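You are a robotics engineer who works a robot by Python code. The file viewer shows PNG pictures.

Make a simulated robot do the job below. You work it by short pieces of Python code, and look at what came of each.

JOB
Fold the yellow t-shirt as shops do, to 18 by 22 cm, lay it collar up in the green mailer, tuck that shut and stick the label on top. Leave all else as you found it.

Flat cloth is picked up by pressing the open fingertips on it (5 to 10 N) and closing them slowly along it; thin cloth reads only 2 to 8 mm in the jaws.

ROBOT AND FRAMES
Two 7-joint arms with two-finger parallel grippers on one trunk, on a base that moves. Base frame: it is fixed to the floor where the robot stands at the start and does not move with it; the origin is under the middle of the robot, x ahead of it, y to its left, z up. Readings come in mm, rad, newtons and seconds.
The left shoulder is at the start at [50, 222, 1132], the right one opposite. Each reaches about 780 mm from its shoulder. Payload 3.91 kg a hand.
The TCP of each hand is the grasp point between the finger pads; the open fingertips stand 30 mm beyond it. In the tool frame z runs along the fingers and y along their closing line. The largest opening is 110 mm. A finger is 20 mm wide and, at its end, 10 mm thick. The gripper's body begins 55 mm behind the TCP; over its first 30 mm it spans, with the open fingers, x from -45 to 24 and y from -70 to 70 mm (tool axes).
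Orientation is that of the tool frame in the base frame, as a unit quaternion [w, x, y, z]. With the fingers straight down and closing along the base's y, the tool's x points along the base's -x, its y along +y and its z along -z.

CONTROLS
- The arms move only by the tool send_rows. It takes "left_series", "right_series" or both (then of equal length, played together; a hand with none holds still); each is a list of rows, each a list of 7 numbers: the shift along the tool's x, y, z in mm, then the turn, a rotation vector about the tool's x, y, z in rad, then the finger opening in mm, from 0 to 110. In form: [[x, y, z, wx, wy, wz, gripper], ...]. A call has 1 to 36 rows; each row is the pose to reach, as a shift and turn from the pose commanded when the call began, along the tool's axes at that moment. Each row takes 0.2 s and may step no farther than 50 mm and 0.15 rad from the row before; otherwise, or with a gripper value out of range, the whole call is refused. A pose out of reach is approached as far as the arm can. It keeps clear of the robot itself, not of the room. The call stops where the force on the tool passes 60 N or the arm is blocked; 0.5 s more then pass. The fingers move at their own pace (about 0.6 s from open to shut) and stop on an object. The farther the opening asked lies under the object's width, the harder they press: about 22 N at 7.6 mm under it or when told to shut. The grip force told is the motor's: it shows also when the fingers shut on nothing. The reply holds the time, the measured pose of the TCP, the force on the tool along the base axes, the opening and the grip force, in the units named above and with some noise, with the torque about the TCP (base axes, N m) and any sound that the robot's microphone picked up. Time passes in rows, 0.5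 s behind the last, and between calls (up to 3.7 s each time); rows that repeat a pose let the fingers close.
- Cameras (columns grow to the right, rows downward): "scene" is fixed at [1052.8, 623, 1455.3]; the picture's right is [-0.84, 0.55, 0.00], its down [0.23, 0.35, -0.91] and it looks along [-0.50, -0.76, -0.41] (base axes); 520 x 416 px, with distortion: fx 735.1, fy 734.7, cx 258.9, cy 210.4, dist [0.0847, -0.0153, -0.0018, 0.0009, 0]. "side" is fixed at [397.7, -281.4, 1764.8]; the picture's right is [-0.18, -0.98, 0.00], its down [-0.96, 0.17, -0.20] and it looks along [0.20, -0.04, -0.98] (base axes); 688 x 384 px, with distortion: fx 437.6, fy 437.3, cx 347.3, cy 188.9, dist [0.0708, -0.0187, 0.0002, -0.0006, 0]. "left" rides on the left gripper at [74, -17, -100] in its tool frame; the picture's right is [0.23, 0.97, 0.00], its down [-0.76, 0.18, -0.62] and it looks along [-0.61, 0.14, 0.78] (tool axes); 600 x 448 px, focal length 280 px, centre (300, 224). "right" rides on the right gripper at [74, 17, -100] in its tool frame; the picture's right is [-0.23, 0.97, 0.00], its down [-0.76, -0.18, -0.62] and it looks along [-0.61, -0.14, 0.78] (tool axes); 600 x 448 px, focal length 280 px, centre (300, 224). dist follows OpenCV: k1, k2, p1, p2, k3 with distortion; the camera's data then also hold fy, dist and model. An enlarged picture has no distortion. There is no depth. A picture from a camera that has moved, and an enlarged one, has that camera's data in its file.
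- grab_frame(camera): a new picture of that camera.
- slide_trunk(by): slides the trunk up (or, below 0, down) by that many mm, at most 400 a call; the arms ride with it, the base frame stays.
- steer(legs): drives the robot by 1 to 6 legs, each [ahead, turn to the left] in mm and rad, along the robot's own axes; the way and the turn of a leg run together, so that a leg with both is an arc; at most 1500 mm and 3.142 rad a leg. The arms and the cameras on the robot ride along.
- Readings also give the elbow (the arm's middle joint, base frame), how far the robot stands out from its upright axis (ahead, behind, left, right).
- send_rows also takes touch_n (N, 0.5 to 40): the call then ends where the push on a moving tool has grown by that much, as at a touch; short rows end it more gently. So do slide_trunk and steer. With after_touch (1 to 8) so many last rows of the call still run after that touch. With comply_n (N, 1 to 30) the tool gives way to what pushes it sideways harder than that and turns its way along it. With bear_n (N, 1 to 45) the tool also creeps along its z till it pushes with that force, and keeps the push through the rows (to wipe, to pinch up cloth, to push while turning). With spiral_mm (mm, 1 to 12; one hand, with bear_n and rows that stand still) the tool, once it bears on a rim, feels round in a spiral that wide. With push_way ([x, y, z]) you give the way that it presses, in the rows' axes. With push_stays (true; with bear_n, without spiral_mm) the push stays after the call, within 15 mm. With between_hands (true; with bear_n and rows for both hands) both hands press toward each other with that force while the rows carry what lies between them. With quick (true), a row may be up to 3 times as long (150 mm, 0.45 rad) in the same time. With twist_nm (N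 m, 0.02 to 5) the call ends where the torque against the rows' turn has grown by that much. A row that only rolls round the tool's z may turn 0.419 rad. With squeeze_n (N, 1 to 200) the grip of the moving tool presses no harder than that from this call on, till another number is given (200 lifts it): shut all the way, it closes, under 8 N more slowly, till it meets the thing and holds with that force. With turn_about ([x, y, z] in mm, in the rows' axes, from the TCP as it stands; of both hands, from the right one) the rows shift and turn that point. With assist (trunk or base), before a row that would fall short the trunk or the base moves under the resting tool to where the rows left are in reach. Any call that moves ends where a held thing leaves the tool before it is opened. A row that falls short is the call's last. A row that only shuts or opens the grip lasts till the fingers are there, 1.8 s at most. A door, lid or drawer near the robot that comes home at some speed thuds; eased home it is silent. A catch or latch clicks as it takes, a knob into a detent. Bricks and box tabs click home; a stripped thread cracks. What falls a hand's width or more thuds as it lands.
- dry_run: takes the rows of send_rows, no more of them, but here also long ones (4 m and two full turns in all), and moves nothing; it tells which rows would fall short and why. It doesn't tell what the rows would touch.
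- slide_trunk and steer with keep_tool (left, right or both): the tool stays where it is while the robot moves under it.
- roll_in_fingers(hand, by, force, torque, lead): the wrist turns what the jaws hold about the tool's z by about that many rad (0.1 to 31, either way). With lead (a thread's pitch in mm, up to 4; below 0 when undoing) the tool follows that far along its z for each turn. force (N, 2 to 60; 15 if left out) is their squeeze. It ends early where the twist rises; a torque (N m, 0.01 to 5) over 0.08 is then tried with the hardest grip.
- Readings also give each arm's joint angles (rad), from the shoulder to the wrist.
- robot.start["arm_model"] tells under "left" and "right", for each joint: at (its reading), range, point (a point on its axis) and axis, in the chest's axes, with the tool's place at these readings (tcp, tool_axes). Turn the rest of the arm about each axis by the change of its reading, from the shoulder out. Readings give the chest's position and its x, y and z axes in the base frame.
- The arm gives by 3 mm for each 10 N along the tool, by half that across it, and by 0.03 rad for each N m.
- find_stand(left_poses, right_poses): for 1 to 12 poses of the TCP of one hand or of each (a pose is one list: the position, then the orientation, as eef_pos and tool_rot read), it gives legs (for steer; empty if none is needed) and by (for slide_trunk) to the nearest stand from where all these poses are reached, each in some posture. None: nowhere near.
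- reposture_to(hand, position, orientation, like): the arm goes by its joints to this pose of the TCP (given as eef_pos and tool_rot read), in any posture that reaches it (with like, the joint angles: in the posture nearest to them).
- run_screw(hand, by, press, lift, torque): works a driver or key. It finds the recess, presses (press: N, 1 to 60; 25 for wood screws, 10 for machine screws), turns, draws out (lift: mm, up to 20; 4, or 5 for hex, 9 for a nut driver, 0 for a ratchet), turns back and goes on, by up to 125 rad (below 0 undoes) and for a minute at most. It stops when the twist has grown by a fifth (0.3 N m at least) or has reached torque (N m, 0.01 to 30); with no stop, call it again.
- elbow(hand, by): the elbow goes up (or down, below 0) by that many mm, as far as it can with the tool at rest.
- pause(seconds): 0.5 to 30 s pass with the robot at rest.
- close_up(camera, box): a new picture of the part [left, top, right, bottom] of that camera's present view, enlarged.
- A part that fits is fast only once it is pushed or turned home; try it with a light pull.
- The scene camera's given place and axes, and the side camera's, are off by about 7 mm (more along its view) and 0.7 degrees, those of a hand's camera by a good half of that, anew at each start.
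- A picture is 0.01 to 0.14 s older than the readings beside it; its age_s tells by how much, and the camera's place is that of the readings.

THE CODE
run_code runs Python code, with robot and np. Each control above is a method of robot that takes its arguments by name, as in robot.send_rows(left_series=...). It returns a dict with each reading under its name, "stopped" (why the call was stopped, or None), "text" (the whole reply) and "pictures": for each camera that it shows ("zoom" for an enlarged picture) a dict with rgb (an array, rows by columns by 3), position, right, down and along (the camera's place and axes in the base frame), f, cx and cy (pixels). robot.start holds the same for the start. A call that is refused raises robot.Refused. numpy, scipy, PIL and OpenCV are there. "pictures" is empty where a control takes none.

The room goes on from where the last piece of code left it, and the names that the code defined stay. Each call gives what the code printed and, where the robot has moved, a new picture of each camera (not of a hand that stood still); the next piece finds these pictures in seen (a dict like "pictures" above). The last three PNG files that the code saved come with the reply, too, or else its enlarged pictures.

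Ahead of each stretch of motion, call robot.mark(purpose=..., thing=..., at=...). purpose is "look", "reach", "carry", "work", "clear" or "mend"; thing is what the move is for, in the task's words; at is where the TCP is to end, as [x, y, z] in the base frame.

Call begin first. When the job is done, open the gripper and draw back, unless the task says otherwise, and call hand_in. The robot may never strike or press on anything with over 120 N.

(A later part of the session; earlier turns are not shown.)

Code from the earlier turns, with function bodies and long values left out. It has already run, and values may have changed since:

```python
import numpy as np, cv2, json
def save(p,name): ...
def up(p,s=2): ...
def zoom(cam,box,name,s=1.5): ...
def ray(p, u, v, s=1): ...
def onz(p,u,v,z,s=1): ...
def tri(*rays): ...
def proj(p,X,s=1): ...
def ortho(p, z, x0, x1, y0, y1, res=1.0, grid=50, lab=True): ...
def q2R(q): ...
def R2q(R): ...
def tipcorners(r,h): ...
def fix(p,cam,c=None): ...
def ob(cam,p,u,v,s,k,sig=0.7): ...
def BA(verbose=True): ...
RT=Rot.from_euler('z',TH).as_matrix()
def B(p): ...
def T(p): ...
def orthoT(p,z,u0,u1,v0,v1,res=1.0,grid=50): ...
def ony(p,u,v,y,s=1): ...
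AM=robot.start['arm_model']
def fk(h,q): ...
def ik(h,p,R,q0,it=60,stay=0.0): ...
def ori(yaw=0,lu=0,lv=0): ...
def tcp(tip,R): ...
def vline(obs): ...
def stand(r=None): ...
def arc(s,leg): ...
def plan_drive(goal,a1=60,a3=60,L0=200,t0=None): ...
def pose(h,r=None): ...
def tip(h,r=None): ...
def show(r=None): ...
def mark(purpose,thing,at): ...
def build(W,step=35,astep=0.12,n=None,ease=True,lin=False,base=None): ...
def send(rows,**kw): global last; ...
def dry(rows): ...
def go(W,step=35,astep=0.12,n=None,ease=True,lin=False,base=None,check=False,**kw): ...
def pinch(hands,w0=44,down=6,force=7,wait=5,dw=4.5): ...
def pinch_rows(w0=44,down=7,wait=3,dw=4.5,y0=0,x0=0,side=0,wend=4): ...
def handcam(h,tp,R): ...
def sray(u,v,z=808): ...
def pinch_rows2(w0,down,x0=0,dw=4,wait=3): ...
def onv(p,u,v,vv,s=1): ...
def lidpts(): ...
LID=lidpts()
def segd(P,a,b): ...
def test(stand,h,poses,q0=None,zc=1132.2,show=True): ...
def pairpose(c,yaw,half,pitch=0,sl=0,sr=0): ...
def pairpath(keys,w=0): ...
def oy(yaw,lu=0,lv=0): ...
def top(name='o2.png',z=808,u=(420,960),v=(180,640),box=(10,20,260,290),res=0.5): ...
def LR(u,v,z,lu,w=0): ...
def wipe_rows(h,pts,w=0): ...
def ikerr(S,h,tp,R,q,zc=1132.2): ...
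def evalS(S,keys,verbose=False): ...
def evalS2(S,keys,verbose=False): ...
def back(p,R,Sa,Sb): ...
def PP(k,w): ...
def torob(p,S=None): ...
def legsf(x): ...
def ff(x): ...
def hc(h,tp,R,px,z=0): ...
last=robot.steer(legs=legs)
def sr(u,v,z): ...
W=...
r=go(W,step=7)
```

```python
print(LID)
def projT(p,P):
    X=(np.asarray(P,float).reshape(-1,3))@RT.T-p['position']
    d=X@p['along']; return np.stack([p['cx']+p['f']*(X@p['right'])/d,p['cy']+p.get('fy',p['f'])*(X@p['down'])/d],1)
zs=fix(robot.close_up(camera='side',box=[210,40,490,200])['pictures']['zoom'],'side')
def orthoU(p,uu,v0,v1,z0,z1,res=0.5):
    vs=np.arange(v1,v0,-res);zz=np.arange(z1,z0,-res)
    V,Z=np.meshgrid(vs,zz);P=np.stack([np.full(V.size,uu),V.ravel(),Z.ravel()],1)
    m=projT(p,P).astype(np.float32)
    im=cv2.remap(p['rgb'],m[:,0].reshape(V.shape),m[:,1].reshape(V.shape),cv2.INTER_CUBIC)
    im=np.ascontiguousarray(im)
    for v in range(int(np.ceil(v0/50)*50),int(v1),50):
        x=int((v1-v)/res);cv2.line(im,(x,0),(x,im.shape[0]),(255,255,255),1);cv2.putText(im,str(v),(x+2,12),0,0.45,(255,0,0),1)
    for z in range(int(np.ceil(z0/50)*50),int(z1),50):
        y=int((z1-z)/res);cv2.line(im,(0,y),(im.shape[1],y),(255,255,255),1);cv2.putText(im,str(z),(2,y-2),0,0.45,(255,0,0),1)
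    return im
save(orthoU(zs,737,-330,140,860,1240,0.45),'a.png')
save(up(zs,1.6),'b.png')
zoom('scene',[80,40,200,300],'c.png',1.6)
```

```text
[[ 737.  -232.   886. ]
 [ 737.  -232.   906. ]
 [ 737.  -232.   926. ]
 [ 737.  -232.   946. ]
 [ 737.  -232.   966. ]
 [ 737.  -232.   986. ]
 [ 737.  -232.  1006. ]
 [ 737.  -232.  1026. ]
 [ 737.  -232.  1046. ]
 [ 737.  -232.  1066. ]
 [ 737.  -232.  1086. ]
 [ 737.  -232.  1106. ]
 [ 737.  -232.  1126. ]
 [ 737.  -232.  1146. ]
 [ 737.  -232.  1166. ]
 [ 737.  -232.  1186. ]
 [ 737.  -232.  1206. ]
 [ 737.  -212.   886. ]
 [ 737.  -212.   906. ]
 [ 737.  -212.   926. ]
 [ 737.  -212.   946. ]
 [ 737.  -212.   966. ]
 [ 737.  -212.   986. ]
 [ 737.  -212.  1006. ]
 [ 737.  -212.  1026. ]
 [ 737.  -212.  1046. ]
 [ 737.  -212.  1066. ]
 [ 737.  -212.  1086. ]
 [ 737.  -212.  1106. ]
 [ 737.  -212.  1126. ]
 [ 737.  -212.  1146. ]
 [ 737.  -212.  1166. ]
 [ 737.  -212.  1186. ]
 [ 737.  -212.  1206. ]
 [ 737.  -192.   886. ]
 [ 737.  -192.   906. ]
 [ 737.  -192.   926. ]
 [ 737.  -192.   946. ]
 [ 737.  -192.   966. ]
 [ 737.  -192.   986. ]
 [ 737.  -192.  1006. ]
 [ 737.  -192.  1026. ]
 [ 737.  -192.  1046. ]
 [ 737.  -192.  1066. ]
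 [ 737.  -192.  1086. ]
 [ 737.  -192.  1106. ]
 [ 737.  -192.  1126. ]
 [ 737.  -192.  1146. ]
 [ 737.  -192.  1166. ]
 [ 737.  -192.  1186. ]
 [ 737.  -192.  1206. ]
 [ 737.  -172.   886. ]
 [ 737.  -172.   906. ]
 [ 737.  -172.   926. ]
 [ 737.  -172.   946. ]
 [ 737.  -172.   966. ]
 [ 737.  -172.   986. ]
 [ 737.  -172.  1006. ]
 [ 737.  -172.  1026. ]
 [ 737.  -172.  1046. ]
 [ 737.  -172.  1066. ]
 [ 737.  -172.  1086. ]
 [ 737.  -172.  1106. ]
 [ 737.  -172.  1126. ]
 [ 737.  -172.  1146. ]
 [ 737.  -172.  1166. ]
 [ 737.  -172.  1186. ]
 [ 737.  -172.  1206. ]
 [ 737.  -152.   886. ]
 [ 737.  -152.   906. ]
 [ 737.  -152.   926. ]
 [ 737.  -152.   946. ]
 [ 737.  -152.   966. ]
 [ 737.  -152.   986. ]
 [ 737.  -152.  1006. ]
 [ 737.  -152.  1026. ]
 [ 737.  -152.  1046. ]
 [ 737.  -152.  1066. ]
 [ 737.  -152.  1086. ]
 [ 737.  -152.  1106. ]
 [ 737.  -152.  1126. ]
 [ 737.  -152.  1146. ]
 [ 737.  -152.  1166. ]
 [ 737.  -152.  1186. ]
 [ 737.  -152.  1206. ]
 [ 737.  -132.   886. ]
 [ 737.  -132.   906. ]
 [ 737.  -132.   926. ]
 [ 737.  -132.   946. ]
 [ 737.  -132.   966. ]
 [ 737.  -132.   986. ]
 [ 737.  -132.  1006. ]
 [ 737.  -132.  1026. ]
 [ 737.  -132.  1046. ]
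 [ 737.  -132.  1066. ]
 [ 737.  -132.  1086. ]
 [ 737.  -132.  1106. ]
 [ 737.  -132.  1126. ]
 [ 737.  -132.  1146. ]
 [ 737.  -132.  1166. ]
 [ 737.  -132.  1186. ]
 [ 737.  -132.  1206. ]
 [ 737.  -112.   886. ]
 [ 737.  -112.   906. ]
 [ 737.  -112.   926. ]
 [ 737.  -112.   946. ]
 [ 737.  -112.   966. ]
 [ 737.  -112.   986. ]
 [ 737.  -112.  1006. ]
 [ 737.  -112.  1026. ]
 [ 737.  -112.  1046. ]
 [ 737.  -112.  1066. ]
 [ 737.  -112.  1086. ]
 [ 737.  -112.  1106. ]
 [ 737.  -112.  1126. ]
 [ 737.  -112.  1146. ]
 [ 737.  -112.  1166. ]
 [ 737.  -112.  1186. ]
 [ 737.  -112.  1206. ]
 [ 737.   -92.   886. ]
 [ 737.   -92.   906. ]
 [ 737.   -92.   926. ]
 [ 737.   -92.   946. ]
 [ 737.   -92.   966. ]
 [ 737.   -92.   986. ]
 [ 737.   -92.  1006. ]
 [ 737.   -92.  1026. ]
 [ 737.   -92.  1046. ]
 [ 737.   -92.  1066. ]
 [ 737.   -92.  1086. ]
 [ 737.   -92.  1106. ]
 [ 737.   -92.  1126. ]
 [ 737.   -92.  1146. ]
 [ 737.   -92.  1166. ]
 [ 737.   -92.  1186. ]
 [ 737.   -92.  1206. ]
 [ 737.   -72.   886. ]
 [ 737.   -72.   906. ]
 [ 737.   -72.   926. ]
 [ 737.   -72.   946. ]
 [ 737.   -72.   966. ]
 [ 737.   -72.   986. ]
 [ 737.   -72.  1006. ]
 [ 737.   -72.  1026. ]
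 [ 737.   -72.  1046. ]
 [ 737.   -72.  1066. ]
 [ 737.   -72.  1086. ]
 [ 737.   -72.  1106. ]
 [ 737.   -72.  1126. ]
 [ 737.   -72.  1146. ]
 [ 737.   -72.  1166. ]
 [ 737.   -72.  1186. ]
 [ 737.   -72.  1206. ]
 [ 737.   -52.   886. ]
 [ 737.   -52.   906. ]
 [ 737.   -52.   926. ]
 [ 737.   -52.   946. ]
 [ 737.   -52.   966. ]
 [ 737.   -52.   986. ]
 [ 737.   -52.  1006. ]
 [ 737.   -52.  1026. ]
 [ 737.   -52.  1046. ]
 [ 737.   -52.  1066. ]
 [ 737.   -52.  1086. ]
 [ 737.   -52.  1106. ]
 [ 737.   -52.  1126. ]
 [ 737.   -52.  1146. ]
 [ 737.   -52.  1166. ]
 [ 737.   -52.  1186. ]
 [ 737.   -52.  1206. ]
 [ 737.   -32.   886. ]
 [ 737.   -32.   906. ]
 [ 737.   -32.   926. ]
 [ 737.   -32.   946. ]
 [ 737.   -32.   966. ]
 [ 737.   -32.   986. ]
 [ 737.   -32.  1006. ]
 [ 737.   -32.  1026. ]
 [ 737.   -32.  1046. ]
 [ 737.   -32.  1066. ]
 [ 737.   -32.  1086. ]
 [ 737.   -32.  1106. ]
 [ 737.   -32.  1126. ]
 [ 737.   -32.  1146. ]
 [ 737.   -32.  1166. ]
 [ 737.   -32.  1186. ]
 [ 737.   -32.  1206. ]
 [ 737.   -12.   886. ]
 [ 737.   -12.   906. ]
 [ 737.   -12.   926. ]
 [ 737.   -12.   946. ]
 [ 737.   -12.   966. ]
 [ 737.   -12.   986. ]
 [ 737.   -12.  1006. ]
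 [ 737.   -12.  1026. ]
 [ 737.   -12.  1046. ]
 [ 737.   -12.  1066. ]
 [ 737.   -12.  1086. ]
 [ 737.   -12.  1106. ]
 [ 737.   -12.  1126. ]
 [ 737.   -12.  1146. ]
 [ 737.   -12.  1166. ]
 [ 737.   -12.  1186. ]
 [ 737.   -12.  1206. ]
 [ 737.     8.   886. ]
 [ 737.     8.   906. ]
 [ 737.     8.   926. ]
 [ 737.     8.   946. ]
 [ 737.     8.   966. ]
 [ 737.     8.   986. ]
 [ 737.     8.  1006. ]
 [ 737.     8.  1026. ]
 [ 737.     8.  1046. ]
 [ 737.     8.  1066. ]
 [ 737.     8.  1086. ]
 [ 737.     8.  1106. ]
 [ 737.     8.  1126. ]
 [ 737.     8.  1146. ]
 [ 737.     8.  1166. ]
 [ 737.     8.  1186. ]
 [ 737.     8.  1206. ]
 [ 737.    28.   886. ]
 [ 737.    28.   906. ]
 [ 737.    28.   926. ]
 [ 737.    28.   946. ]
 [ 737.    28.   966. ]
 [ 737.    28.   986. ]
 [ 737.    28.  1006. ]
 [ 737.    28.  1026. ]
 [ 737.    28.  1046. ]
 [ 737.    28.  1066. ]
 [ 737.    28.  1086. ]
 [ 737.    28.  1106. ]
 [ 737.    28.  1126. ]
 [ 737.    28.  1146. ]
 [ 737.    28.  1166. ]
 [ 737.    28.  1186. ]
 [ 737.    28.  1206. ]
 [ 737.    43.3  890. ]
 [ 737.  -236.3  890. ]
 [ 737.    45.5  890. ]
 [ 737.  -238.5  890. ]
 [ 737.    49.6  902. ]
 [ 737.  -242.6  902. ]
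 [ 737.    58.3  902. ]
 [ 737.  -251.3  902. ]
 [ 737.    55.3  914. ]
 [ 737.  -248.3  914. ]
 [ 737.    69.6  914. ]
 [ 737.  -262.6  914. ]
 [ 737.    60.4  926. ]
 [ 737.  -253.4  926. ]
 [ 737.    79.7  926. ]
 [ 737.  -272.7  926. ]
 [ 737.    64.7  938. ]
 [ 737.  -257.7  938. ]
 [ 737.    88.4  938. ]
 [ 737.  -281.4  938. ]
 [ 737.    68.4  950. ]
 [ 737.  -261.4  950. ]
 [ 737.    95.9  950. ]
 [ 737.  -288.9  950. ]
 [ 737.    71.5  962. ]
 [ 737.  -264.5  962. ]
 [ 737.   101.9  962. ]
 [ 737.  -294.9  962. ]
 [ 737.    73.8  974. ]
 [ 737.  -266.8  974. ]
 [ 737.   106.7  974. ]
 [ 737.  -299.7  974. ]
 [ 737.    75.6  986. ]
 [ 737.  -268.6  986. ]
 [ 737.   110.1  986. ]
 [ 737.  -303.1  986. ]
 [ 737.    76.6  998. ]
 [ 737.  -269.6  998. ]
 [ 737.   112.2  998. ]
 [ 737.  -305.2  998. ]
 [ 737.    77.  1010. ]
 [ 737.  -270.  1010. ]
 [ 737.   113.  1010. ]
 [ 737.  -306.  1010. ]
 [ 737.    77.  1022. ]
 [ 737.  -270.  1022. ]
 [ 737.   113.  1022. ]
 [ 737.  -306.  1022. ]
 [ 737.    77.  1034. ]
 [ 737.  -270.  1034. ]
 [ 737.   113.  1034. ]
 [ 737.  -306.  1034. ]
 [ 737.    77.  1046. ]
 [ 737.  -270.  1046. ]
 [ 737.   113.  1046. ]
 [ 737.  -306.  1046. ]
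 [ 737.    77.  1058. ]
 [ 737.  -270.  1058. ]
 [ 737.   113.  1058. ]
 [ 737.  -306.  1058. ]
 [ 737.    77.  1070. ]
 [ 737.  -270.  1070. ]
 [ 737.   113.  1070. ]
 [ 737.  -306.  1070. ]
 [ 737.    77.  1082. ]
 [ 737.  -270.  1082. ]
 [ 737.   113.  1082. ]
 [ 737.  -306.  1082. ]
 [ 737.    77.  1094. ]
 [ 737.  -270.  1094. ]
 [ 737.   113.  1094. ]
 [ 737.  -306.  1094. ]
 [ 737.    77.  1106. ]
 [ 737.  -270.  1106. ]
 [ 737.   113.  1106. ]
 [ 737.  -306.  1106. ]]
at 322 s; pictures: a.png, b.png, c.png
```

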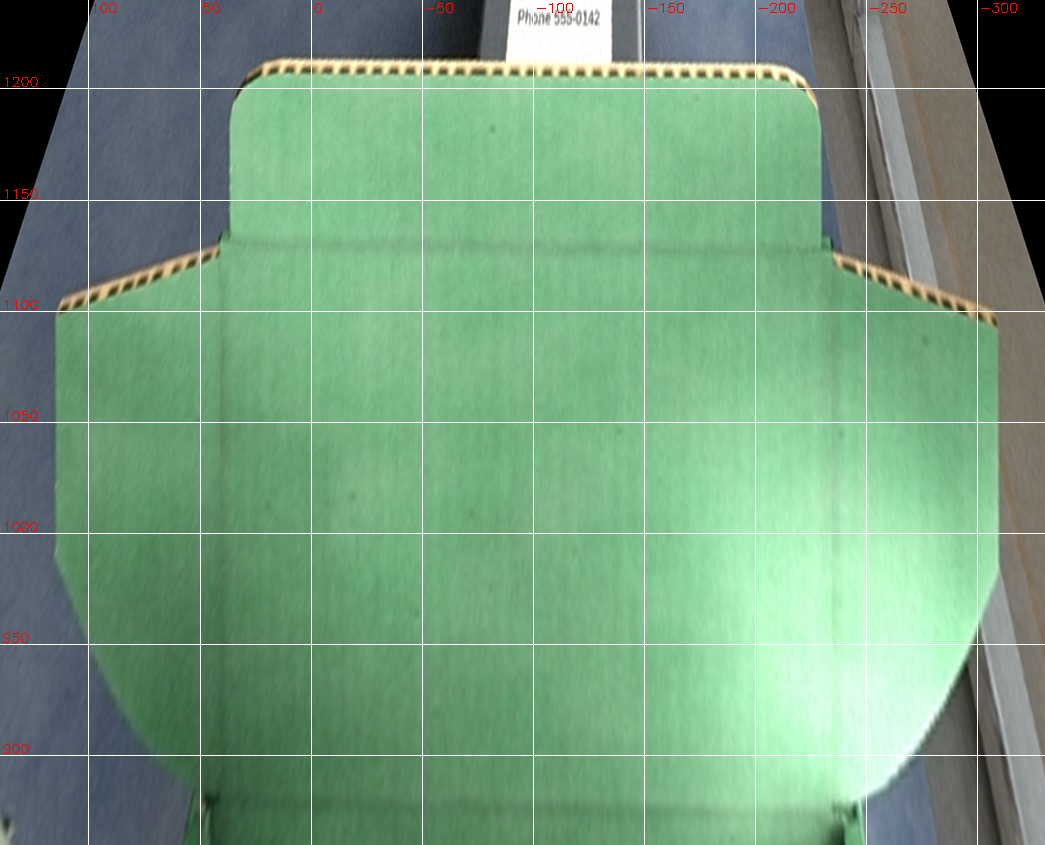

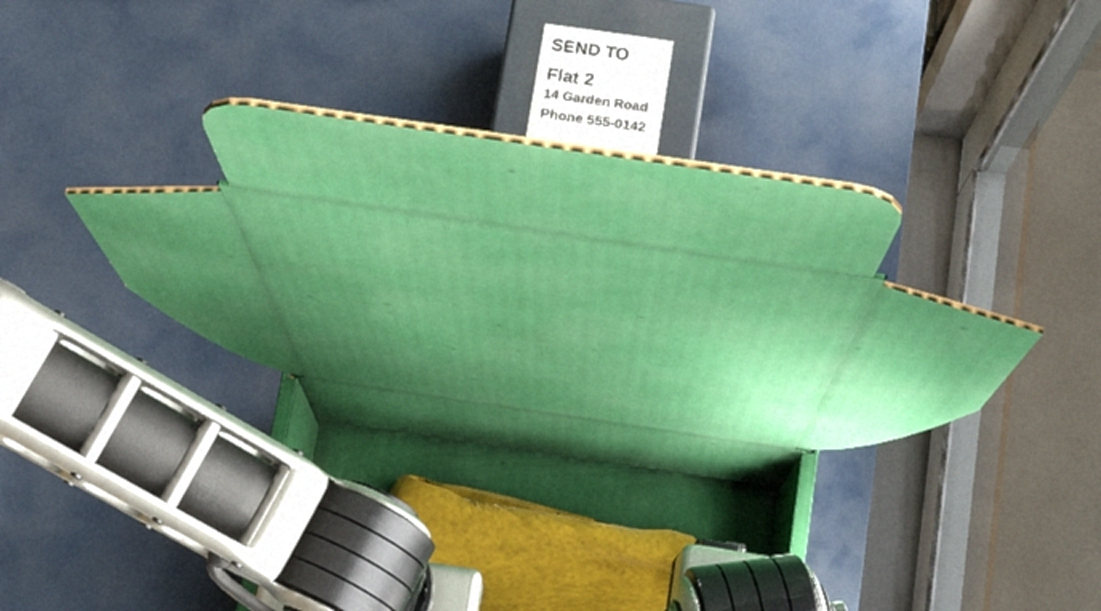

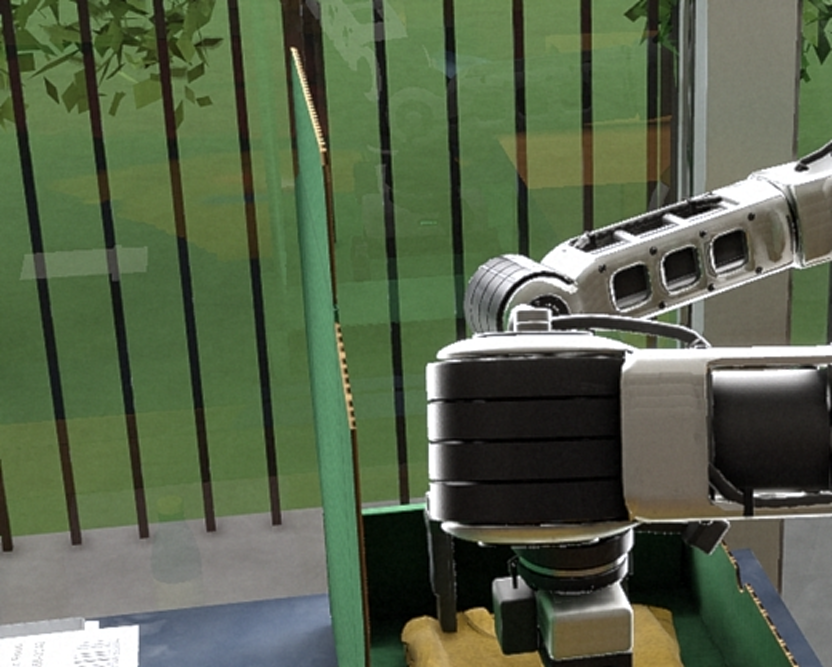

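```python
zc=fix(robot.close_up(camera='scene',box=[0,265,110,375])['pictures']['zoom'],'scene');print(zc['rgb'].shape)
save(up(zc,2.2),'a.png')
zl=fix(robot.close_up(camera='side',box=[310,20,430,100])['pictures']['zoom'],'side');print(zl['rgb'].shape)
save(up(zl,1.7),'b.png')
```

```text
(417, 520, 3)
(382, 688, 3)
at 322 s; pictures: a.png, b.png
```

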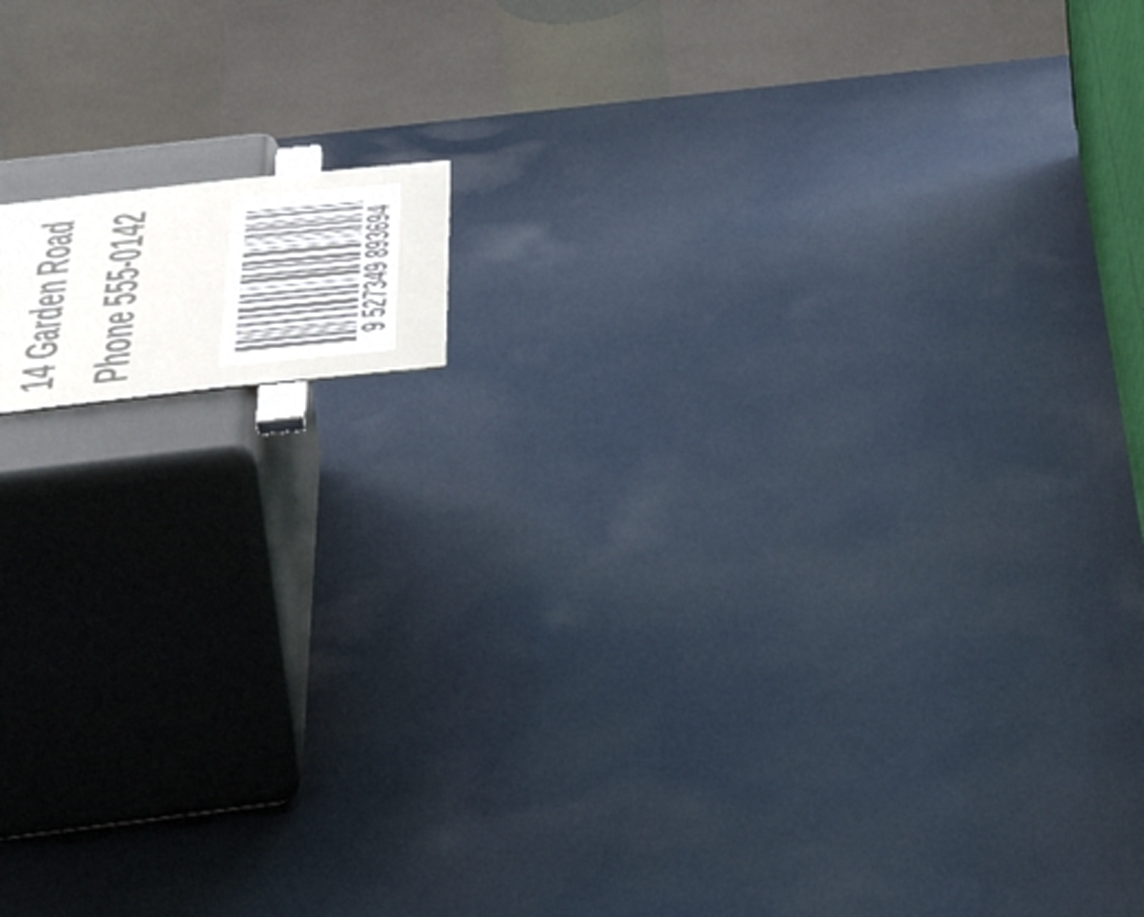

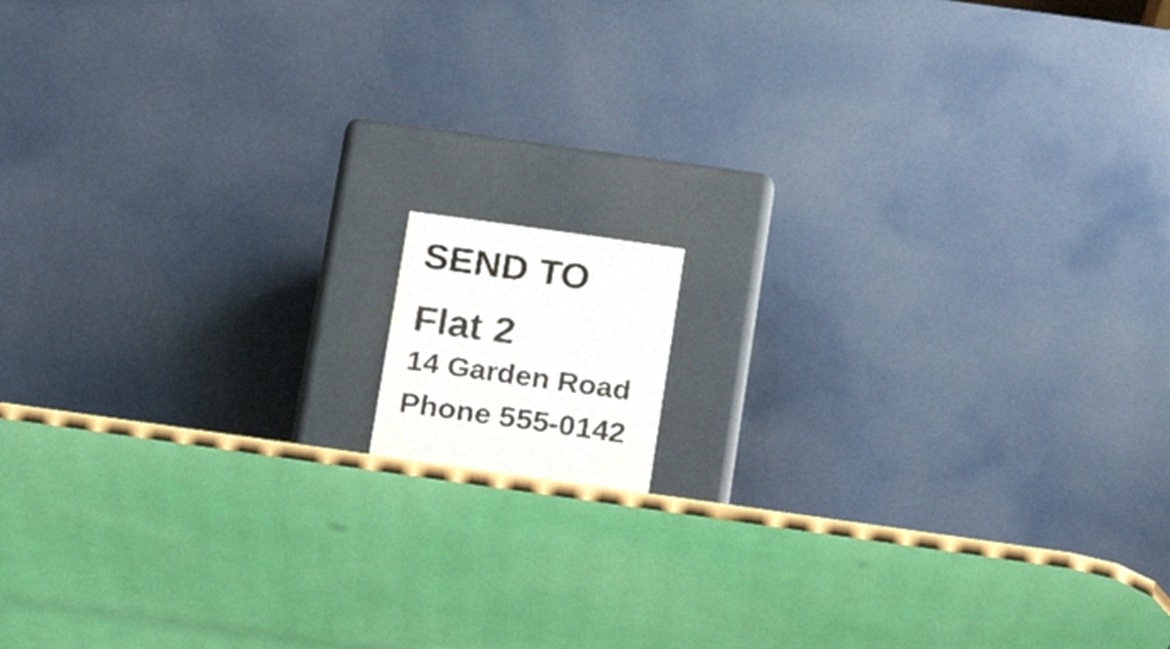

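```python
for a,b in [((112,376),(407,403)),((133,217),(620,433)),((38,388),(411,361)),((62,226),(625,391))]:
    X,e=tri(ray(zc,*a,2.2),ray(zl,*b,1.7));print(T(X).round(1),e)
X,e=tri(ray(zc,112,376,2.2),ray(zl,407,403,1.7));ZL=X[2]
for p in [(451,160),(446,365),(322,146),(307,420),(258,425),(255,450)]: print(p,T(onz(zc,*p,ZL,2.2)).round(1))
print('foot',T(onz(zc,290,803,800,2.2)).round(1))
for p in [(409,211),(686,249),(347,120),(775,176)]: print(p,T(onz(zl,*p,ZL,1.7)).round(1))
print(AM['left']['range'],AM['right']['range'])
print({k:v for k,v in last.items() if k not in('pictures','text')})
```

```text
[916.3 -67.6 876.5] [1.0, 1.0]
[ 915.9 -125.6  876.4] [0.9, 0.9]
[928.8 -66.7 876.3] [1.1, 1.1]
[ 928.5 -125.2  876.3] [1.0, 1.0]
(451, 160) [ 859.5 -134.5  876.5]
(446, 365) [859.8 -58.5 876.5]
(322, 146) [ 883.4 -145.8  876.5]
(307, 420) [883.3 -45.2 876.5]
(258, 425) [891.6 -45.5 876.5]
(255, 450) [891.8 -37.2 876.5]
foot [894.9 -41.8 800. ]
(409, 211) [971.4 -59.7 876.5]
(686, 249) [ 971.1 -136.   876.5]
(347, 120) [996.  -38.9 876.5]
(775, 176) [ 996.2 -157.2  876.5]
[[-1.15192, 2.96706], [-0.40143, 2.56563], [-2.56563, 2.56563], [0.03491, 2.51327], [-2.86234, 2.86234], [-2.00713, 2.00713], [-3.00197, 3.00197]] [[-1.15192, 2.96706], [-0.40143, 2.56563], [-2.56563, 2.56563], [0.03491, 2.51327], [-2.86234, 2.86234], [-2.00713, 2.00713], [-3.00197, 3.00197]]
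{'stopped': None, 'clock': 321.8, 'left_eef_pos': [568.6, -217.0, 838.6], 'left_tool_rot': [0.002, 0.165, 0.986, 0.012], 'left_wrist_force': [-3.0, -2.0, 5.5], 'left_still pressing with': 6, 'left_moment': [-0.25, -0.13, 0.0], 'left_grip_width': 0.0, 'left_grip_force': 16.6, 'left_joint angles': [1.662, 0.695, -2.026, 1.897, -1.625, 1.197, -1.255], 'left_elbow': [712.0, 1.0, 1141.0], 'right_eef_pos': [506.8, -380.1, 846.7], 'right_tool_rot': [0.029, -0.58, 0.814, 0.021], 'right_wrist_force': [1.2, 1.0, -2.3], 'right_moment': [-0.01, 0.28, -0.02], 'right_grip_width': 106.6, 'right_grip_force': 0.0, 'right_joint angles': [1.415, 0.033, -1.644, 1.009, 1.548, -1.403, -1.283], 'right_elbow': [219.0, -364.0, 1080.0], "right joints allow a turn about the tool's z of": [4.189, -1.571], 'trunk travel left (down, up)': [-370.0, 112.0], 'robot x, y, heading': [221.5, 43.2, -1.021], 'stands out': [570.0, 290.0, 470.0, 290.0], 'chest position': [219.9, 40.9, 1128.0], 'chest axes': [[0.522, -0.853, 0.0004], [0.853, 0.522, 0.0002], [-0.0004, 0.0002, 1.0]], 'stops so far': 1}
at 322 s; pictures: none, as the robot has not moved
```

```python
HU,HZ=737.,886.
VL,VR,LL=41.,-234.,247.
def lidax(phi):
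    f=np.radians(phi);return np.array([-np.sin(f),0,np.cos(f)]),np.array([-np.cos(f),0,-np.sin(f)])
V=np.array([0,1.,0])
def LP(phi,t,v,n):
    a,b=lidax(phi);return np.array([HU,0,HZ])+t*a+n*b+v*V
def wingL(phi,al,t=192,w=46,lam=45,at=None,off=0):
    """left tip pose on left wing; at = tool angle about crease; off = shift along the tool's closing normal (inward +)"""
    a,b=lidax(phi);al_=np.radians(al);at_=np.radians(al if at is None else at);l=np.radians(lam)
    d=np.cos(al_)*V+np.sin(al_)*b; dt=np.cos(at_)*V+np.sin(at_)*b; m=-np.sin(at_)*V+np.cos(at_)*b
    z=-(np.cos(l)*a+np.sin(l)*dt);y=m;x=np.cross(y,z)
    return LP(phi,t,VL,0)+w*d+off*m,np.stack([x,y,z],1)
print(wingL(0,0)[1].round(2),ori(90,0,45).round(2))
def pegR(phi,al,t=192,w=55,gap=12,ln=0):
    a,b=lidax(phi);al_=np.radians(al)
    d=-np.cos(al_)*V+np.sin(al_)*b;m=np.sin(al_)*V+np.cos(al_)*b
    return LP(phi,t,VR,0)+w*d-gap*m,ori(90,-(phi+ln),0)
def toolR(az,tilt,flip=1):
    z=np.array([np.cos(np.radians(az))*np.cos(np.radians(tilt)),np.sin(np.radians(az))*np.cos(np.radians(tilt)),-np.sin(np.radians(tilt))])
    x=flip*np.array([-np.sin(np.radians(az)),np.cos(np.radians(az)),0]);return np.stack([x,np.cross(z,x),z],1)
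Lseq=[((600,200,1030),ori(45,0,20)),wingL(0,0,t=230,w=90),wingL(0,0),wingL(15,0),wingL(33,0),wingL(33,30),wingL(33,50),wingL(33,85,at=50,off=10),wingL(33,120,at=50,off=12)]
Rseq=[((490,-40,990),ori(90,-35,0)),((520,-260,1050),ori(90,-35,0)),pegR(33,0),pegR(33,60,ln=10),pegR(33,120,ln=25),(LP(33,300,-150,-12),ori(90,-30,0)),(LP(33,240,-150,60),ori(90,-45,0))]
s0=stand()
for leg in [(0,0.5),(-45,0.43),(-100,0.43)]:
    S=arc(s0,leg);print('STAND',np.round(S))
    for h,seq in (('left',Lseq),('right',Rseq)):
        q=np.array(last[h+'_joint angles'])
        for tp,R in seq:
            q,e,pts=ikerr(S,h,np.array(tp,float),R,q);print(' ',h,np.round(tp),'e %.0f'%e,q.round(2).tolist(),'el',pts[3].round(),'wr',pts[5].round())
    for az in(-45,-60,-75):
      for zc_ in (1132,1000):
        q,e,pts=ikerr(S,'left',np.array([872,-85,877.]),toolR(az,15),[1.2,0.6,-1.5,1.2,0,0.5,0],zc=zc_);print('  label',az,zc_,'e %.0f'%e,q.round(2).tolist(),pts[3].round())
```

```text
[[-0.  -1.  -0. ]
 [-0.7  0.  -0.7]
 [ 0.7 -0.  -0.7]] [[-0.  -1.   0. ]
 [-0.7  0.  -0.7]
 [ 0.7 -0.  -0.7]]
STAND [195. 113. -11.]
  left [ 600  200 1030] e 0 [2.03, 1.04, -1.73, 2.07, -1.14, 1.34, -1.15] el [ 481.  536. 1203.] wr [ 600.  275. 1237.]
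  left [ 737.  131. 1116.] e 0 [1.94, 0.79, -1.68, 1.4, -0.79, 1.2, -0.81] el [ 528.  477. 1211.] wr [ 737.  287. 1272.]
  left [ 737.   87. 1078.] e 0 [1.88, 0.71, -1.71, 1.43, -0.82, 1.07, -0.78] el [ 544.  455. 1202.] wr [ 737.  243. 1234.]
  left [ 687.   87. 1071.] e 0 [2.0, 0.87, -1.81, 1.87, -1.12, 0.78, -0.6] el [ 513.  498. 1213.] wr [ 647.  243. 1222.]
  left [ 632.   87. 1047.] e 0 [2.12, 0.97, -2.0, 2.3, -1.87, 0.57, -0.04] el [ 489.  522. 1222.] wr [ 548.  243. 1178.]
  left [ 613.   81. 1034.] e 29 [1.66, 0.86, -1.68, 2.47, -2.66, 1.07, 0.86] el [ 531.  491. 1149.] wr [ 485.  207. 1129.]
  left [ 603.   71. 1028.] e 31 [1.94, 0.37, -2.06, 2.47, -2.82, 1.59, 1.7] el [ 567.  361. 1225.] wr [ 429.  146. 1092.]
  left [ 589.   37. 1019.] e 7 [1.9, 0.25, -2.03, 2.47, -2.82, 1.69, 1.74] el [ 572.  325. 1218.] wr [ 406.  131. 1083.]
  left [ 593.    9. 1021.] e 0 [1.89, 0.19, -1.99, 2.4, -2.79, 1.66, 1.73] el [ 571.  307. 1218.] wr [ 408.  109. 1087.]
  right [490 -40 990] e 50 [1.72, 0.58, -1.45, 2.47, 1.32, -1.72, 0.12] el [ 427. -307. 1174.] wr [ 405.  -19. 1187.]
  right [ 520 -260 1050] e 0 [1.7, 1.57, -1.28, 2.36, 1.52, -1.37, -0.94] el [ 164. -410. 1140.] wr [ 394. -260. 1230.]
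  right [ 642. -289. 1054.] e 0 [1.66, 1.2, -1.32, 1.87, 1.43, -1.37, -1.08] el [ 273. -404. 1149.] wr [ 523. -289. 1238.]
  right [ 598. -272. 1024.] e 0 [1.56, 1.45, -1.35, 2.22, 1.26, -1.12, -0.91] el [ 200. -413. 1136.] wr [ 447. -272. 1185.]
  right [ 587. -217. 1018.] e 8 [1.42, 1.49, -1.39, 2.47, 0.76, -0.95, -0.51] el [ 190. -413. 1129.] wr [ 406. -221. 1136.]
  right [ 584. -150. 1144.] e 0 [1.88, 0.91, -1.17, 2.04, 1.6, -1.75, -0.62] el [ 343. -369. 1199.] wr [ 474. -150. 1335.]
  right [ 556. -150. 1055.] e 15 [1.59, 1.16, -1.18, 2.47, 1.23, -1.48, -0.46] el [ 286. -401. 1143.] wr [ 413. -153. 1218.]
  label -45 1132 e 0 [1.12, 0.13, -1.45, 0.92, -0.17, -0.21, -0.18] [ 554.  289. 1005.]
  label -45 1000 e 0 [1.64, 0.2, -1.93, 1.17, 0.16, -0.33, 0.13] [ 584.  307. 1012.]
  label -60 1132 e 0 [1.19, 0.11, -1.54, 0.69, -0.14, 0.24, -0.17] [ 561.  282. 1022.]
  label -60 1000 e 0 [1.58, 0.23, -1.87, 1.0, -0.08, 0.11, 0.22] [584. 314. 998.]
  label -75 1132 e 18 [1.22, -0.01, -1.52, 0.32, -0.21, 0.72, -0.18] [ 557.  247. 1031.]
  label -75 1000 e 0 [1.49, 0.12, -1.71, 0.6, -0.16, 0.64, 0.11] [581. 281. 975.]
STAND [156. 133. -15.]
  left [ 600  200 1030] e 0 [2.01, 1.03, -1.75, 1.96, -1.15, 1.35, -1.18] el [ 474.  533. 1201.] wr [ 600.  275. 1237.]
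  left [ 737.  131. 1116.] e 0 [1.92, 0.76, -1.68, 1.25, -0.79, 1.23, -0.86] el [ 518.  465. 1209.] wr [ 737.  287. 1272.]
  left [ 737.   87. 1078.] e 0 [1.86, 0.68, -1.71, 1.27, -0.82, 1.11, -0.83] el [ 531.  442. 1198.] wr [ 737.  243. 1234.]
  left [ 687.   87. 1071.] e 0 [1.97, 0.86, -1.81, 1.75, -1.1, 0.8, -0.65] el [ 503.  492. 1209.] wr [ 647.  243. 1222.]
  left [ 632.   87. 1047.] e 0 [2.1, 0.97, -2.01, 2.19, -1.83, 0.56, -0.11] el [ 479.  520. 1218.] wr [ 548.  243. 1178.]
  left [ 613.   81. 1034.] e 0 [1.76, 0.9, -1.81, 2.45, -2.75, 1.05, 0.97] el [ 509.  498. 1165.] wr [ 463.  216. 1123.]
  left [ 603.   71. 1028.] e 0 [2.23, 0.32, -2.34, 2.47, -2.82, 1.4, 1.97] el [ 508.  354. 1298.] wr [ 418.  170. 1094.]
  left [ 589.   37. 1019.] e 0 [2.17, 0.19, -2.26, 2.4, -2.75, 1.47, 1.99] el [ 514.  310. 1288.] wr [ 404.  137. 1084.]
  left [ 593.    9. 1021.] e 0 [2.15, 0.12, -2.21, 2.31, -2.7, 1.45, 1.97] el [ 513.  290. 1285.] wr [ 408.  109. 1087.]
  right [490 -40 990] e 4 [1.74, 0.7, -1.55, 2.47, 1.15, -1.52, -0.04] el [ 331. -326. 1174.] wr [ 367.  -39. 1171.]
  right [ 520 -260 1050] e 0 [1.81, 1.36, -1.46, 2.15, 1.48, -1.3, -1.01] el [ 149. -392. 1153.] wr [ 394. -260. 1230.]
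  right [ 642. -289. 1054.] e 0 [1.77, 1.0, -1.5, 1.6, 1.48, -1.27, -1.2] el [ 254. -370. 1169.] wr [ 523. -289. 1238.]
  right [ 598. -272. 1024.] e 0 [1.68, 1.24, -1.52, 1.99, 1.29, -1.05, -1.0] el [ 187. -390. 1146.] wr [ 447. -272. 1185.]
  right [ 587. -217. 1018.] e 0 [1.56, 1.3, -1.55, 2.28, 0.77, -0.88, -0.55] el [ 171. -392. 1132.] wr [ 401. -217. 1134.]
  right [ 584. -150. 1144.] e 0 [1.99, 0.81, -1.4, 1.83, 1.61, -1.58, -0.78] el [ 287. -341. 1224.] wr [ 474. -150. 1335.]
  right [ 556. -150. 1055.] e 0 [1.8, 1.08, -1.5, 2.32, 1.17, -1.27, -0.51] el [ 229. -379. 1169.] wr [ 400. -150. 1210.]
  label -45 1132 e 0 [1.15, 0.05, -1.39, 0.63, -0.18, -0.06, -0.18] [ 524.  260. 1013.]
  label -45 1000 e 0 [1.64, 0.16, -2.0, 0.96, 0.17, -0.21, 0.19] [ 555.  288. 1012.]
  label -60 1132 e 6 [1.21, -0.06, -1.45, 0.22, -0.18, 0.47, -0.19] [ 519.  227. 1030.]
  label -60 1000 e 0 [1.55, 0.17, -1.84, 0.73, -0.1, 0.24, 0.23] [555. 290. 987.]
  label -75 1132 e 47 [1.23, 0.05, -1.52, 0.32, -0.19, 0.68, -0.17] [ 531.  257. 1034.]
  label -75 1000 e 16 [1.47, 0.05, -1.64, 0.32, -0.21, 0.75, 0.1] [546. 254. 968.]
STAND [107. 158. -15.]
  left [ 600  200 1030] e 0 [1.96, 0.88, -1.75, 1.73, -1.15, 1.35, -1.27] el [ 452.  521. 1206.] wr [ 600.  275. 1237.]
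  left [ 737.  131. 1116.] e 0 [1.86, 0.54, -1.65, 0.87, -0.78, 1.33, -0.98] el [ 493.  427. 1207.] wr [ 737.  287. 1272.]
  left [ 737.   87. 1078.] e 0 [1.8, 0.47, -1.66, 0.88, -0.79, 1.22, -0.97] el [ 501.  404. 1192.] wr [ 737.  243. 1234.]
  left [ 687.   87. 1071.] e 0 [1.89, 0.71, -1.76, 1.48, -1.03, 0.84, -0.78] el [ 478.  476. 1204.] wr [ 647.  243. 1222.]
  left [ 632.   87. 1047.] e 0 [2.07, 0.83, -2.02, 1.97, -1.68, 0.49, -0.26] el [ 452.  511. 1226.] wr [ 548.  243. 1178.]
  left [ 613.   81. 1034.] e 0 [1.73, 0.82, -1.78, 2.25, -2.71, 0.94, 0.9] el [ 473.  501. 1162.] wr [ 463.  216. 1123.]
  left [ 603.   71. 1028.] e 0 [2.31, 0.21, -2.45, 2.27, -2.82, 1.19, 2.07] el [ 445.  349. 1318.] wr [ 418.  170. 1094.]
  left [ 589.   37. 1019.] e 0 [2.26, 0.09, -2.38, 2.21, -2.75, 1.24, 2.08] el [ 448.  313. 1309.] wr [ 404.  137. 1084.]
  left [ 593.    9. 1021.] e 0 [2.24, 0.03, -2.34, 2.12, -2.69, 1.21, 2.05] el [ 445.  293. 1306.] wr [ 408.  109. 1087.]
  right [490 -40 990] e 0 [1.72, 0.76, -1.57, 2.32, 1.13, -1.42, -0.22] el [ 268. -312. 1167.] wr [ 364.  -40. 1170.]
  right [ 520 -260 1050] e 0 [1.8, 1.25, -1.5, 1.94, 1.48, -1.26, -1.11] el [ 134. -364. 1159.] wr [ 394. -260. 1230.]
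  right [ 642. -289. 1054.] e 0 [1.76, 0.85, -1.52, 1.31, 1.52, -1.23, -1.36] el [ 244. -327. 1173.] wr [ 523. -289. 1238.]
  right [ 598. -272. 1024.] e 0 [1.68, 1.12, -1.54, 1.75, 1.34, -1.0, -1.13] el [ 174. -357. 1149.] wr [ 447. -272. 1185.]
  right [ 587. -217. 1018.] e 0 [1.57, 1.2, -1.57, 2.06, 0.84, -0.8, -0.67] el [ 152. -363. 1133.] wr [ 401. -217. 1134.]
  right [ 584. -150. 1144.] e 0 [1.98, 0.75, -1.47, 1.61, 1.59, -1.51, -0.93] el [ 255. -305. 1227.] wr [ 474. -150. 1335.]
  right [ 556. -150. 1055.] e 0 [1.8, 1.03, -1.55, 2.12, 1.18, -1.18, -0.65] el [ 195. -349. 1171.] wr [ 400. -150. 1210.]
  label -45 1132 e 42 [1.15, -0.24, -0.48, 0.19, -1.34, 0.18, 0.07] [ 452.  214. 1030.]
  label -45 1000 e 23 [1.48, -0.25, -2.53, 0.07, 0.49, 0.26, 0.45] [463. 204. 959.]
  label -60 1132 e 69 [1.18, -0.04, -1.34, 0.32, -0.36, 0.37, -0.09] [ 471.  260. 1023.]
  label -60 1000 e 36 [1.44, -0.03, -1.56, 0.32, -0.41, 0.42, 0.29] [490. 257. 961.]
  label -75 1132 e 102 [1.25, 0.03, -1.53, 0.32, -0.19, 0.61, -0.14] [ 483.  276. 1038.]
  label -75 1000 e 74 [1.46, 0.03, -1.62, 0.32, -0.22, 0.67, 0.11] [496. 273. 966.]
at 322 s; pictures: none, as the robot has not moved
```

```python
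for leg in [(-60,0.43),(-100,0.43),(-100,0.3)]:
  S=arc(s0,leg);print('STAND',np.round(S))
  for lam,at in [(25,45),(35,40),(45,35)]:
    seq=[((600,200,1030),ori(45,0,20)),wingL(0,0,t=230,w=80,lam=lam),wingL(0,0,lam=lam),wingL(15,0,lam=lam),wingL(33,0,lam=lam),wingL(33,at/2,lam=lam),wingL(33,at,lam=lam),wingL(33,85,at=at,off=10,lam=lam),wingL(33,120,at=at,off=12,lam=lam)]
    q=np.array(last['left_joint angles']);print(' lam',lam,at)
    for i,(tp,R) in enumerate(seq):
        q,e,pts=ikerr(S,'left',np.array(tp,float),R,q)
        if i in(1,4,6,8): print('   ',np.round(tp),'e %.0f'%e,q.round(2).tolist(),'el',pts[3].round())
```

```text
STAND [142. 140. -15.]
 lam 25 45
    [ 737.  121. 1116.] e 0 [2.0, 0.47, -1.75, 0.96, -0.95, 1.5, -0.79] el [ 520.  391. 1244.]
    [ 632.   87. 1047.] e 0 [2.22, 0.68, -2.02, 2.08, -1.76, 0.9, 0.08] el [ 483.  460. 1272.]
    [ 605.   74. 1029.] e 0 [2.09, 0.49, -1.95, 2.28, -2.26, 1.31, 1.35] el [ 510.  401. 1260.]
    [ 592.   10. 1021.] e 0 [2.04, 0.25, -1.91, 2.11, -2.23, 1.36, 1.41] el [ 518.  329. 1258.]
 lam 35 40
    [ 737.  121. 1116.] e 0 [1.96, 0.58, -1.71, 1.07, -0.88, 1.37, -0.82] el [ 518.  423. 1228.]
    [ 632.   87. 1047.] e 0 [2.16, 0.82, -2.01, 2.12, -1.81, 0.73, -0.01] el [ 479.  492. 1246.]
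    [ 608.   76. 1031.] e 0 [1.92, 0.65, -1.89, 2.37, -2.56, 1.29, 1.23] el [ 517.  442. 1212.]
    [ 591.   10. 1020.] e 0 [1.87, 0.38, -1.85, 2.23, -2.54, 1.39, 1.31] el [ 535.  361. 1209.]
 lam 45 35
    [ 737.  121. 1116.] e 0 [1.9, 0.69, -1.67, 1.15, -0.79, 1.24, -0.88] el [ 515.  450. 1210.]
    [ 632.   87. 1047.] e 0 [2.09, 0.93, -2.02, 2.13, -1.79, 0.54, -0.14] el [ 472.  518. 1221.]
    [ 610.   79. 1033.] e 0 [1.7, 0.83, -1.79, 2.42, -2.82, 1.14, 1.06] el [ 508.  486. 1156.]
    [ 591.   11. 1020.] e 0 [1.97, 0.42, -2.07, 2.3, -2.81, 1.21, 1.46] el [ 526.  378. 1233.]
STAND [107. 158. -15.]
 lam 25 45
    [ 737.  121. 1116.] e 0 [1.94, 0.26, -1.75, 0.55, -0.95, 1.59, -0.96] el [ 492.  344. 1235.]
    [ 632.   87. 1047.] e 0 [2.19, 0.6, -2.04, 1.92, -1.71, 0.84, -0.02] el [ 457.  455. 1274.]
    [ 605.   74. 1029.] e 0 [2.09, 0.45, -1.99, 2.13, -2.25, 1.21, 1.28] el [ 477.  408. 1261.]
    [ 592.   10. 1021.] e 0 [2.03, 0.23, -1.95, 1.97, -2.22, 1.26, 1.33] el [ 483.  339. 1256.]
 lam 35 40
    [ 737.  121. 1116.] e 0 [1.91, 0.4, -1.7, 0.73, -0.87, 1.45, -0.94] el [ 495.  387. 1224.]
    [ 632.   87. 1047.] e 0 [2.14, 0.73, -2.03, 1.96, -1.73, 0.67, -0.1] el [ 456.  486. 1251.]
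    [ 608.   76. 1031.] e 0 [1.92, 0.61, -1.9, 2.22, -2.55, 1.19, 1.18] el [ 486.  449. 1212.]
    [ 591.   10. 1020.] e 0 [1.86, 0.36, -1.87, 2.08, -2.54, 1.28, 1.25] el [ 501.  374. 1208.]
 lam 45 35
    [ 737.  121. 1116.] e 0 [1.86, 0.52, -1.65, 0.86, -0.78, 1.33, -0.98] el [ 495.  420. 1207.]
    [ 632.   87. 1047.] e 0 [2.06, 0.83, -2.02, 1.97, -1.68, 0.49, -0.26] el [ 452.  511. 1226.]
    [ 610.   79. 1033.] e 0 [1.68, 0.78, -1.76, 2.27, -2.79, 1.05, 1.01] el [ 480.  491. 1154.]
    [ 591.   11. 1020.] e 0 [1.84, 0.45, -1.96, 2.15, -2.8, 1.14, 1.29] el [ 500.  401. 1199.]
STAND [110. 164. -22.]
 lam 25 45
    [ 737.  121. 1116.] e 0 [2.0, 0.54, -1.77, 0.88, -0.98, 1.52, -0.81] el [ 517.  385. 1239.]
    [ 632.   87. 1047.] e 0 [2.2, 0.78, -2.03, 2.04, -1.78, 0.95, 0.05] el [ 487.  463. 1257.]
    [ 605.   74. 1029.] e 0 [2.07, 0.6, -1.98, 2.23, -2.27, 1.33, 1.3] el [ 510.  406. 1248.]
    [ 592.   10. 1021.] e 0 [2.01, 0.36, -1.93, 2.07, -2.24, 1.37, 1.37] el [ 515.  334. 1247.]
 lam 35 40
    [ 737.  121. 1116.] e 0 [1.97, 0.66, -1.73, 1.0, -0.9, 1.39, -0.83] el [ 516.  419. 1224.]
    [ 632.   87. 1047.] e 0 [2.15, 0.92, -2.02, 2.08, -1.82, 0.78, -0.03] el [ 482.  495. 1231.]
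    [ 608.   76. 1031.] e 0 [1.93, 0.75, -1.92, 2.33, -2.56, 1.29, 1.2] el [ 514.  444. 1206.]
    [ 591.   10. 1020.] e 0 [1.87, 0.49, -1.88, 2.18, -2.54, 1.37, 1.29] el [ 529.  365. 1205.]
 lam 45 35
    [ 737.  121. 1116.] e 0 [1.92, 0.77, -1.7, 1.09, -0.81, 1.26, -0.88] el [ 513.  447. 1207.]
    [ 632.   87. 1047.] e 0 [2.08, 1.03, -2.01, 2.09, -1.8, 0.59, -0.17] el [ 474.  520. 1207.]
    [ 610.   79. 1033.] e 0 [1.73, 0.92, -1.82, 2.38, -2.81, 1.13, 1.06] el [ 505.  486. 1159.]
    [ 591.   11. 1020.] e 0 [2.01, 0.51, -2.13, 2.26, -2.8, 1.19, 1.46] el [ 519.  379. 1236.]
at 322 s; pictures: none, as the robot has not moved
```

```python
mark('clear','yellow t-shirt',(470,-185,1020))
W={'left':[((608,-19,812),ori(0,0,-2),0),((608,-19,850),ori(0,0,0),0),((606,5,925),ori(10,0,3),10),((600,70,1000),ori(40,0,12),30)],
   'right':[((603,-199,820),ori(90,0,-3),108),((600,-197,858),ori(90,-3,-3),100),((560,-190,935),ori(90,-15,-3),60),((478,-185,1000),ori(90,-30,0),10)]}
r=go(W,step=30,check=True)
if 'every row is in reach' in r['text']:
    r=go(W,step=30)
    top('a.png',z=822,u=(440,790),v=(-300,110),box=(240,120,450,300),res=0.42)
    zoom('scene',[120,220,330,380],'b.png',1.8)
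```

```text
rows 12
DRY every row is in reach
rows 12
t 324.7 stopped None stand [195.3 113.1 -39.5] chest z 1128.6
  left tip [599.8  68.8 997.8] z [-0.01, -0.2, -0.98] x [-0.76, -0.63, 0.13] w 29.0 gf 0.0 F [-1.3 -1.1 -2.3] elbow [ 628.6  398.3 1180. ] q [2.08, 1.25, -1.79, 2.29, -1.3, 1.47, -0.71]
  right tip [ 478.4 -185.1  999.9] z [0.5, -0.0, -0.87] x [-0.0, -1.0, 0.0] w 10.1 gf 0.1 F [ 2.4 -1.9 -0.3] elbow [ 160.9 -381.4 1157. ] q [1.68, 0.71, -1.45, 2.22, 1.36, -1.32, -0.71]
   ["left joints allow a turn about the tool's z of: [2.269, -3.665]", "right joints allow a turn about the tool's z of: [4.014, -2.269]", 'stops so far: 1']
at 325 s; pictures: scene, right, left, side, a.png, b.png
```

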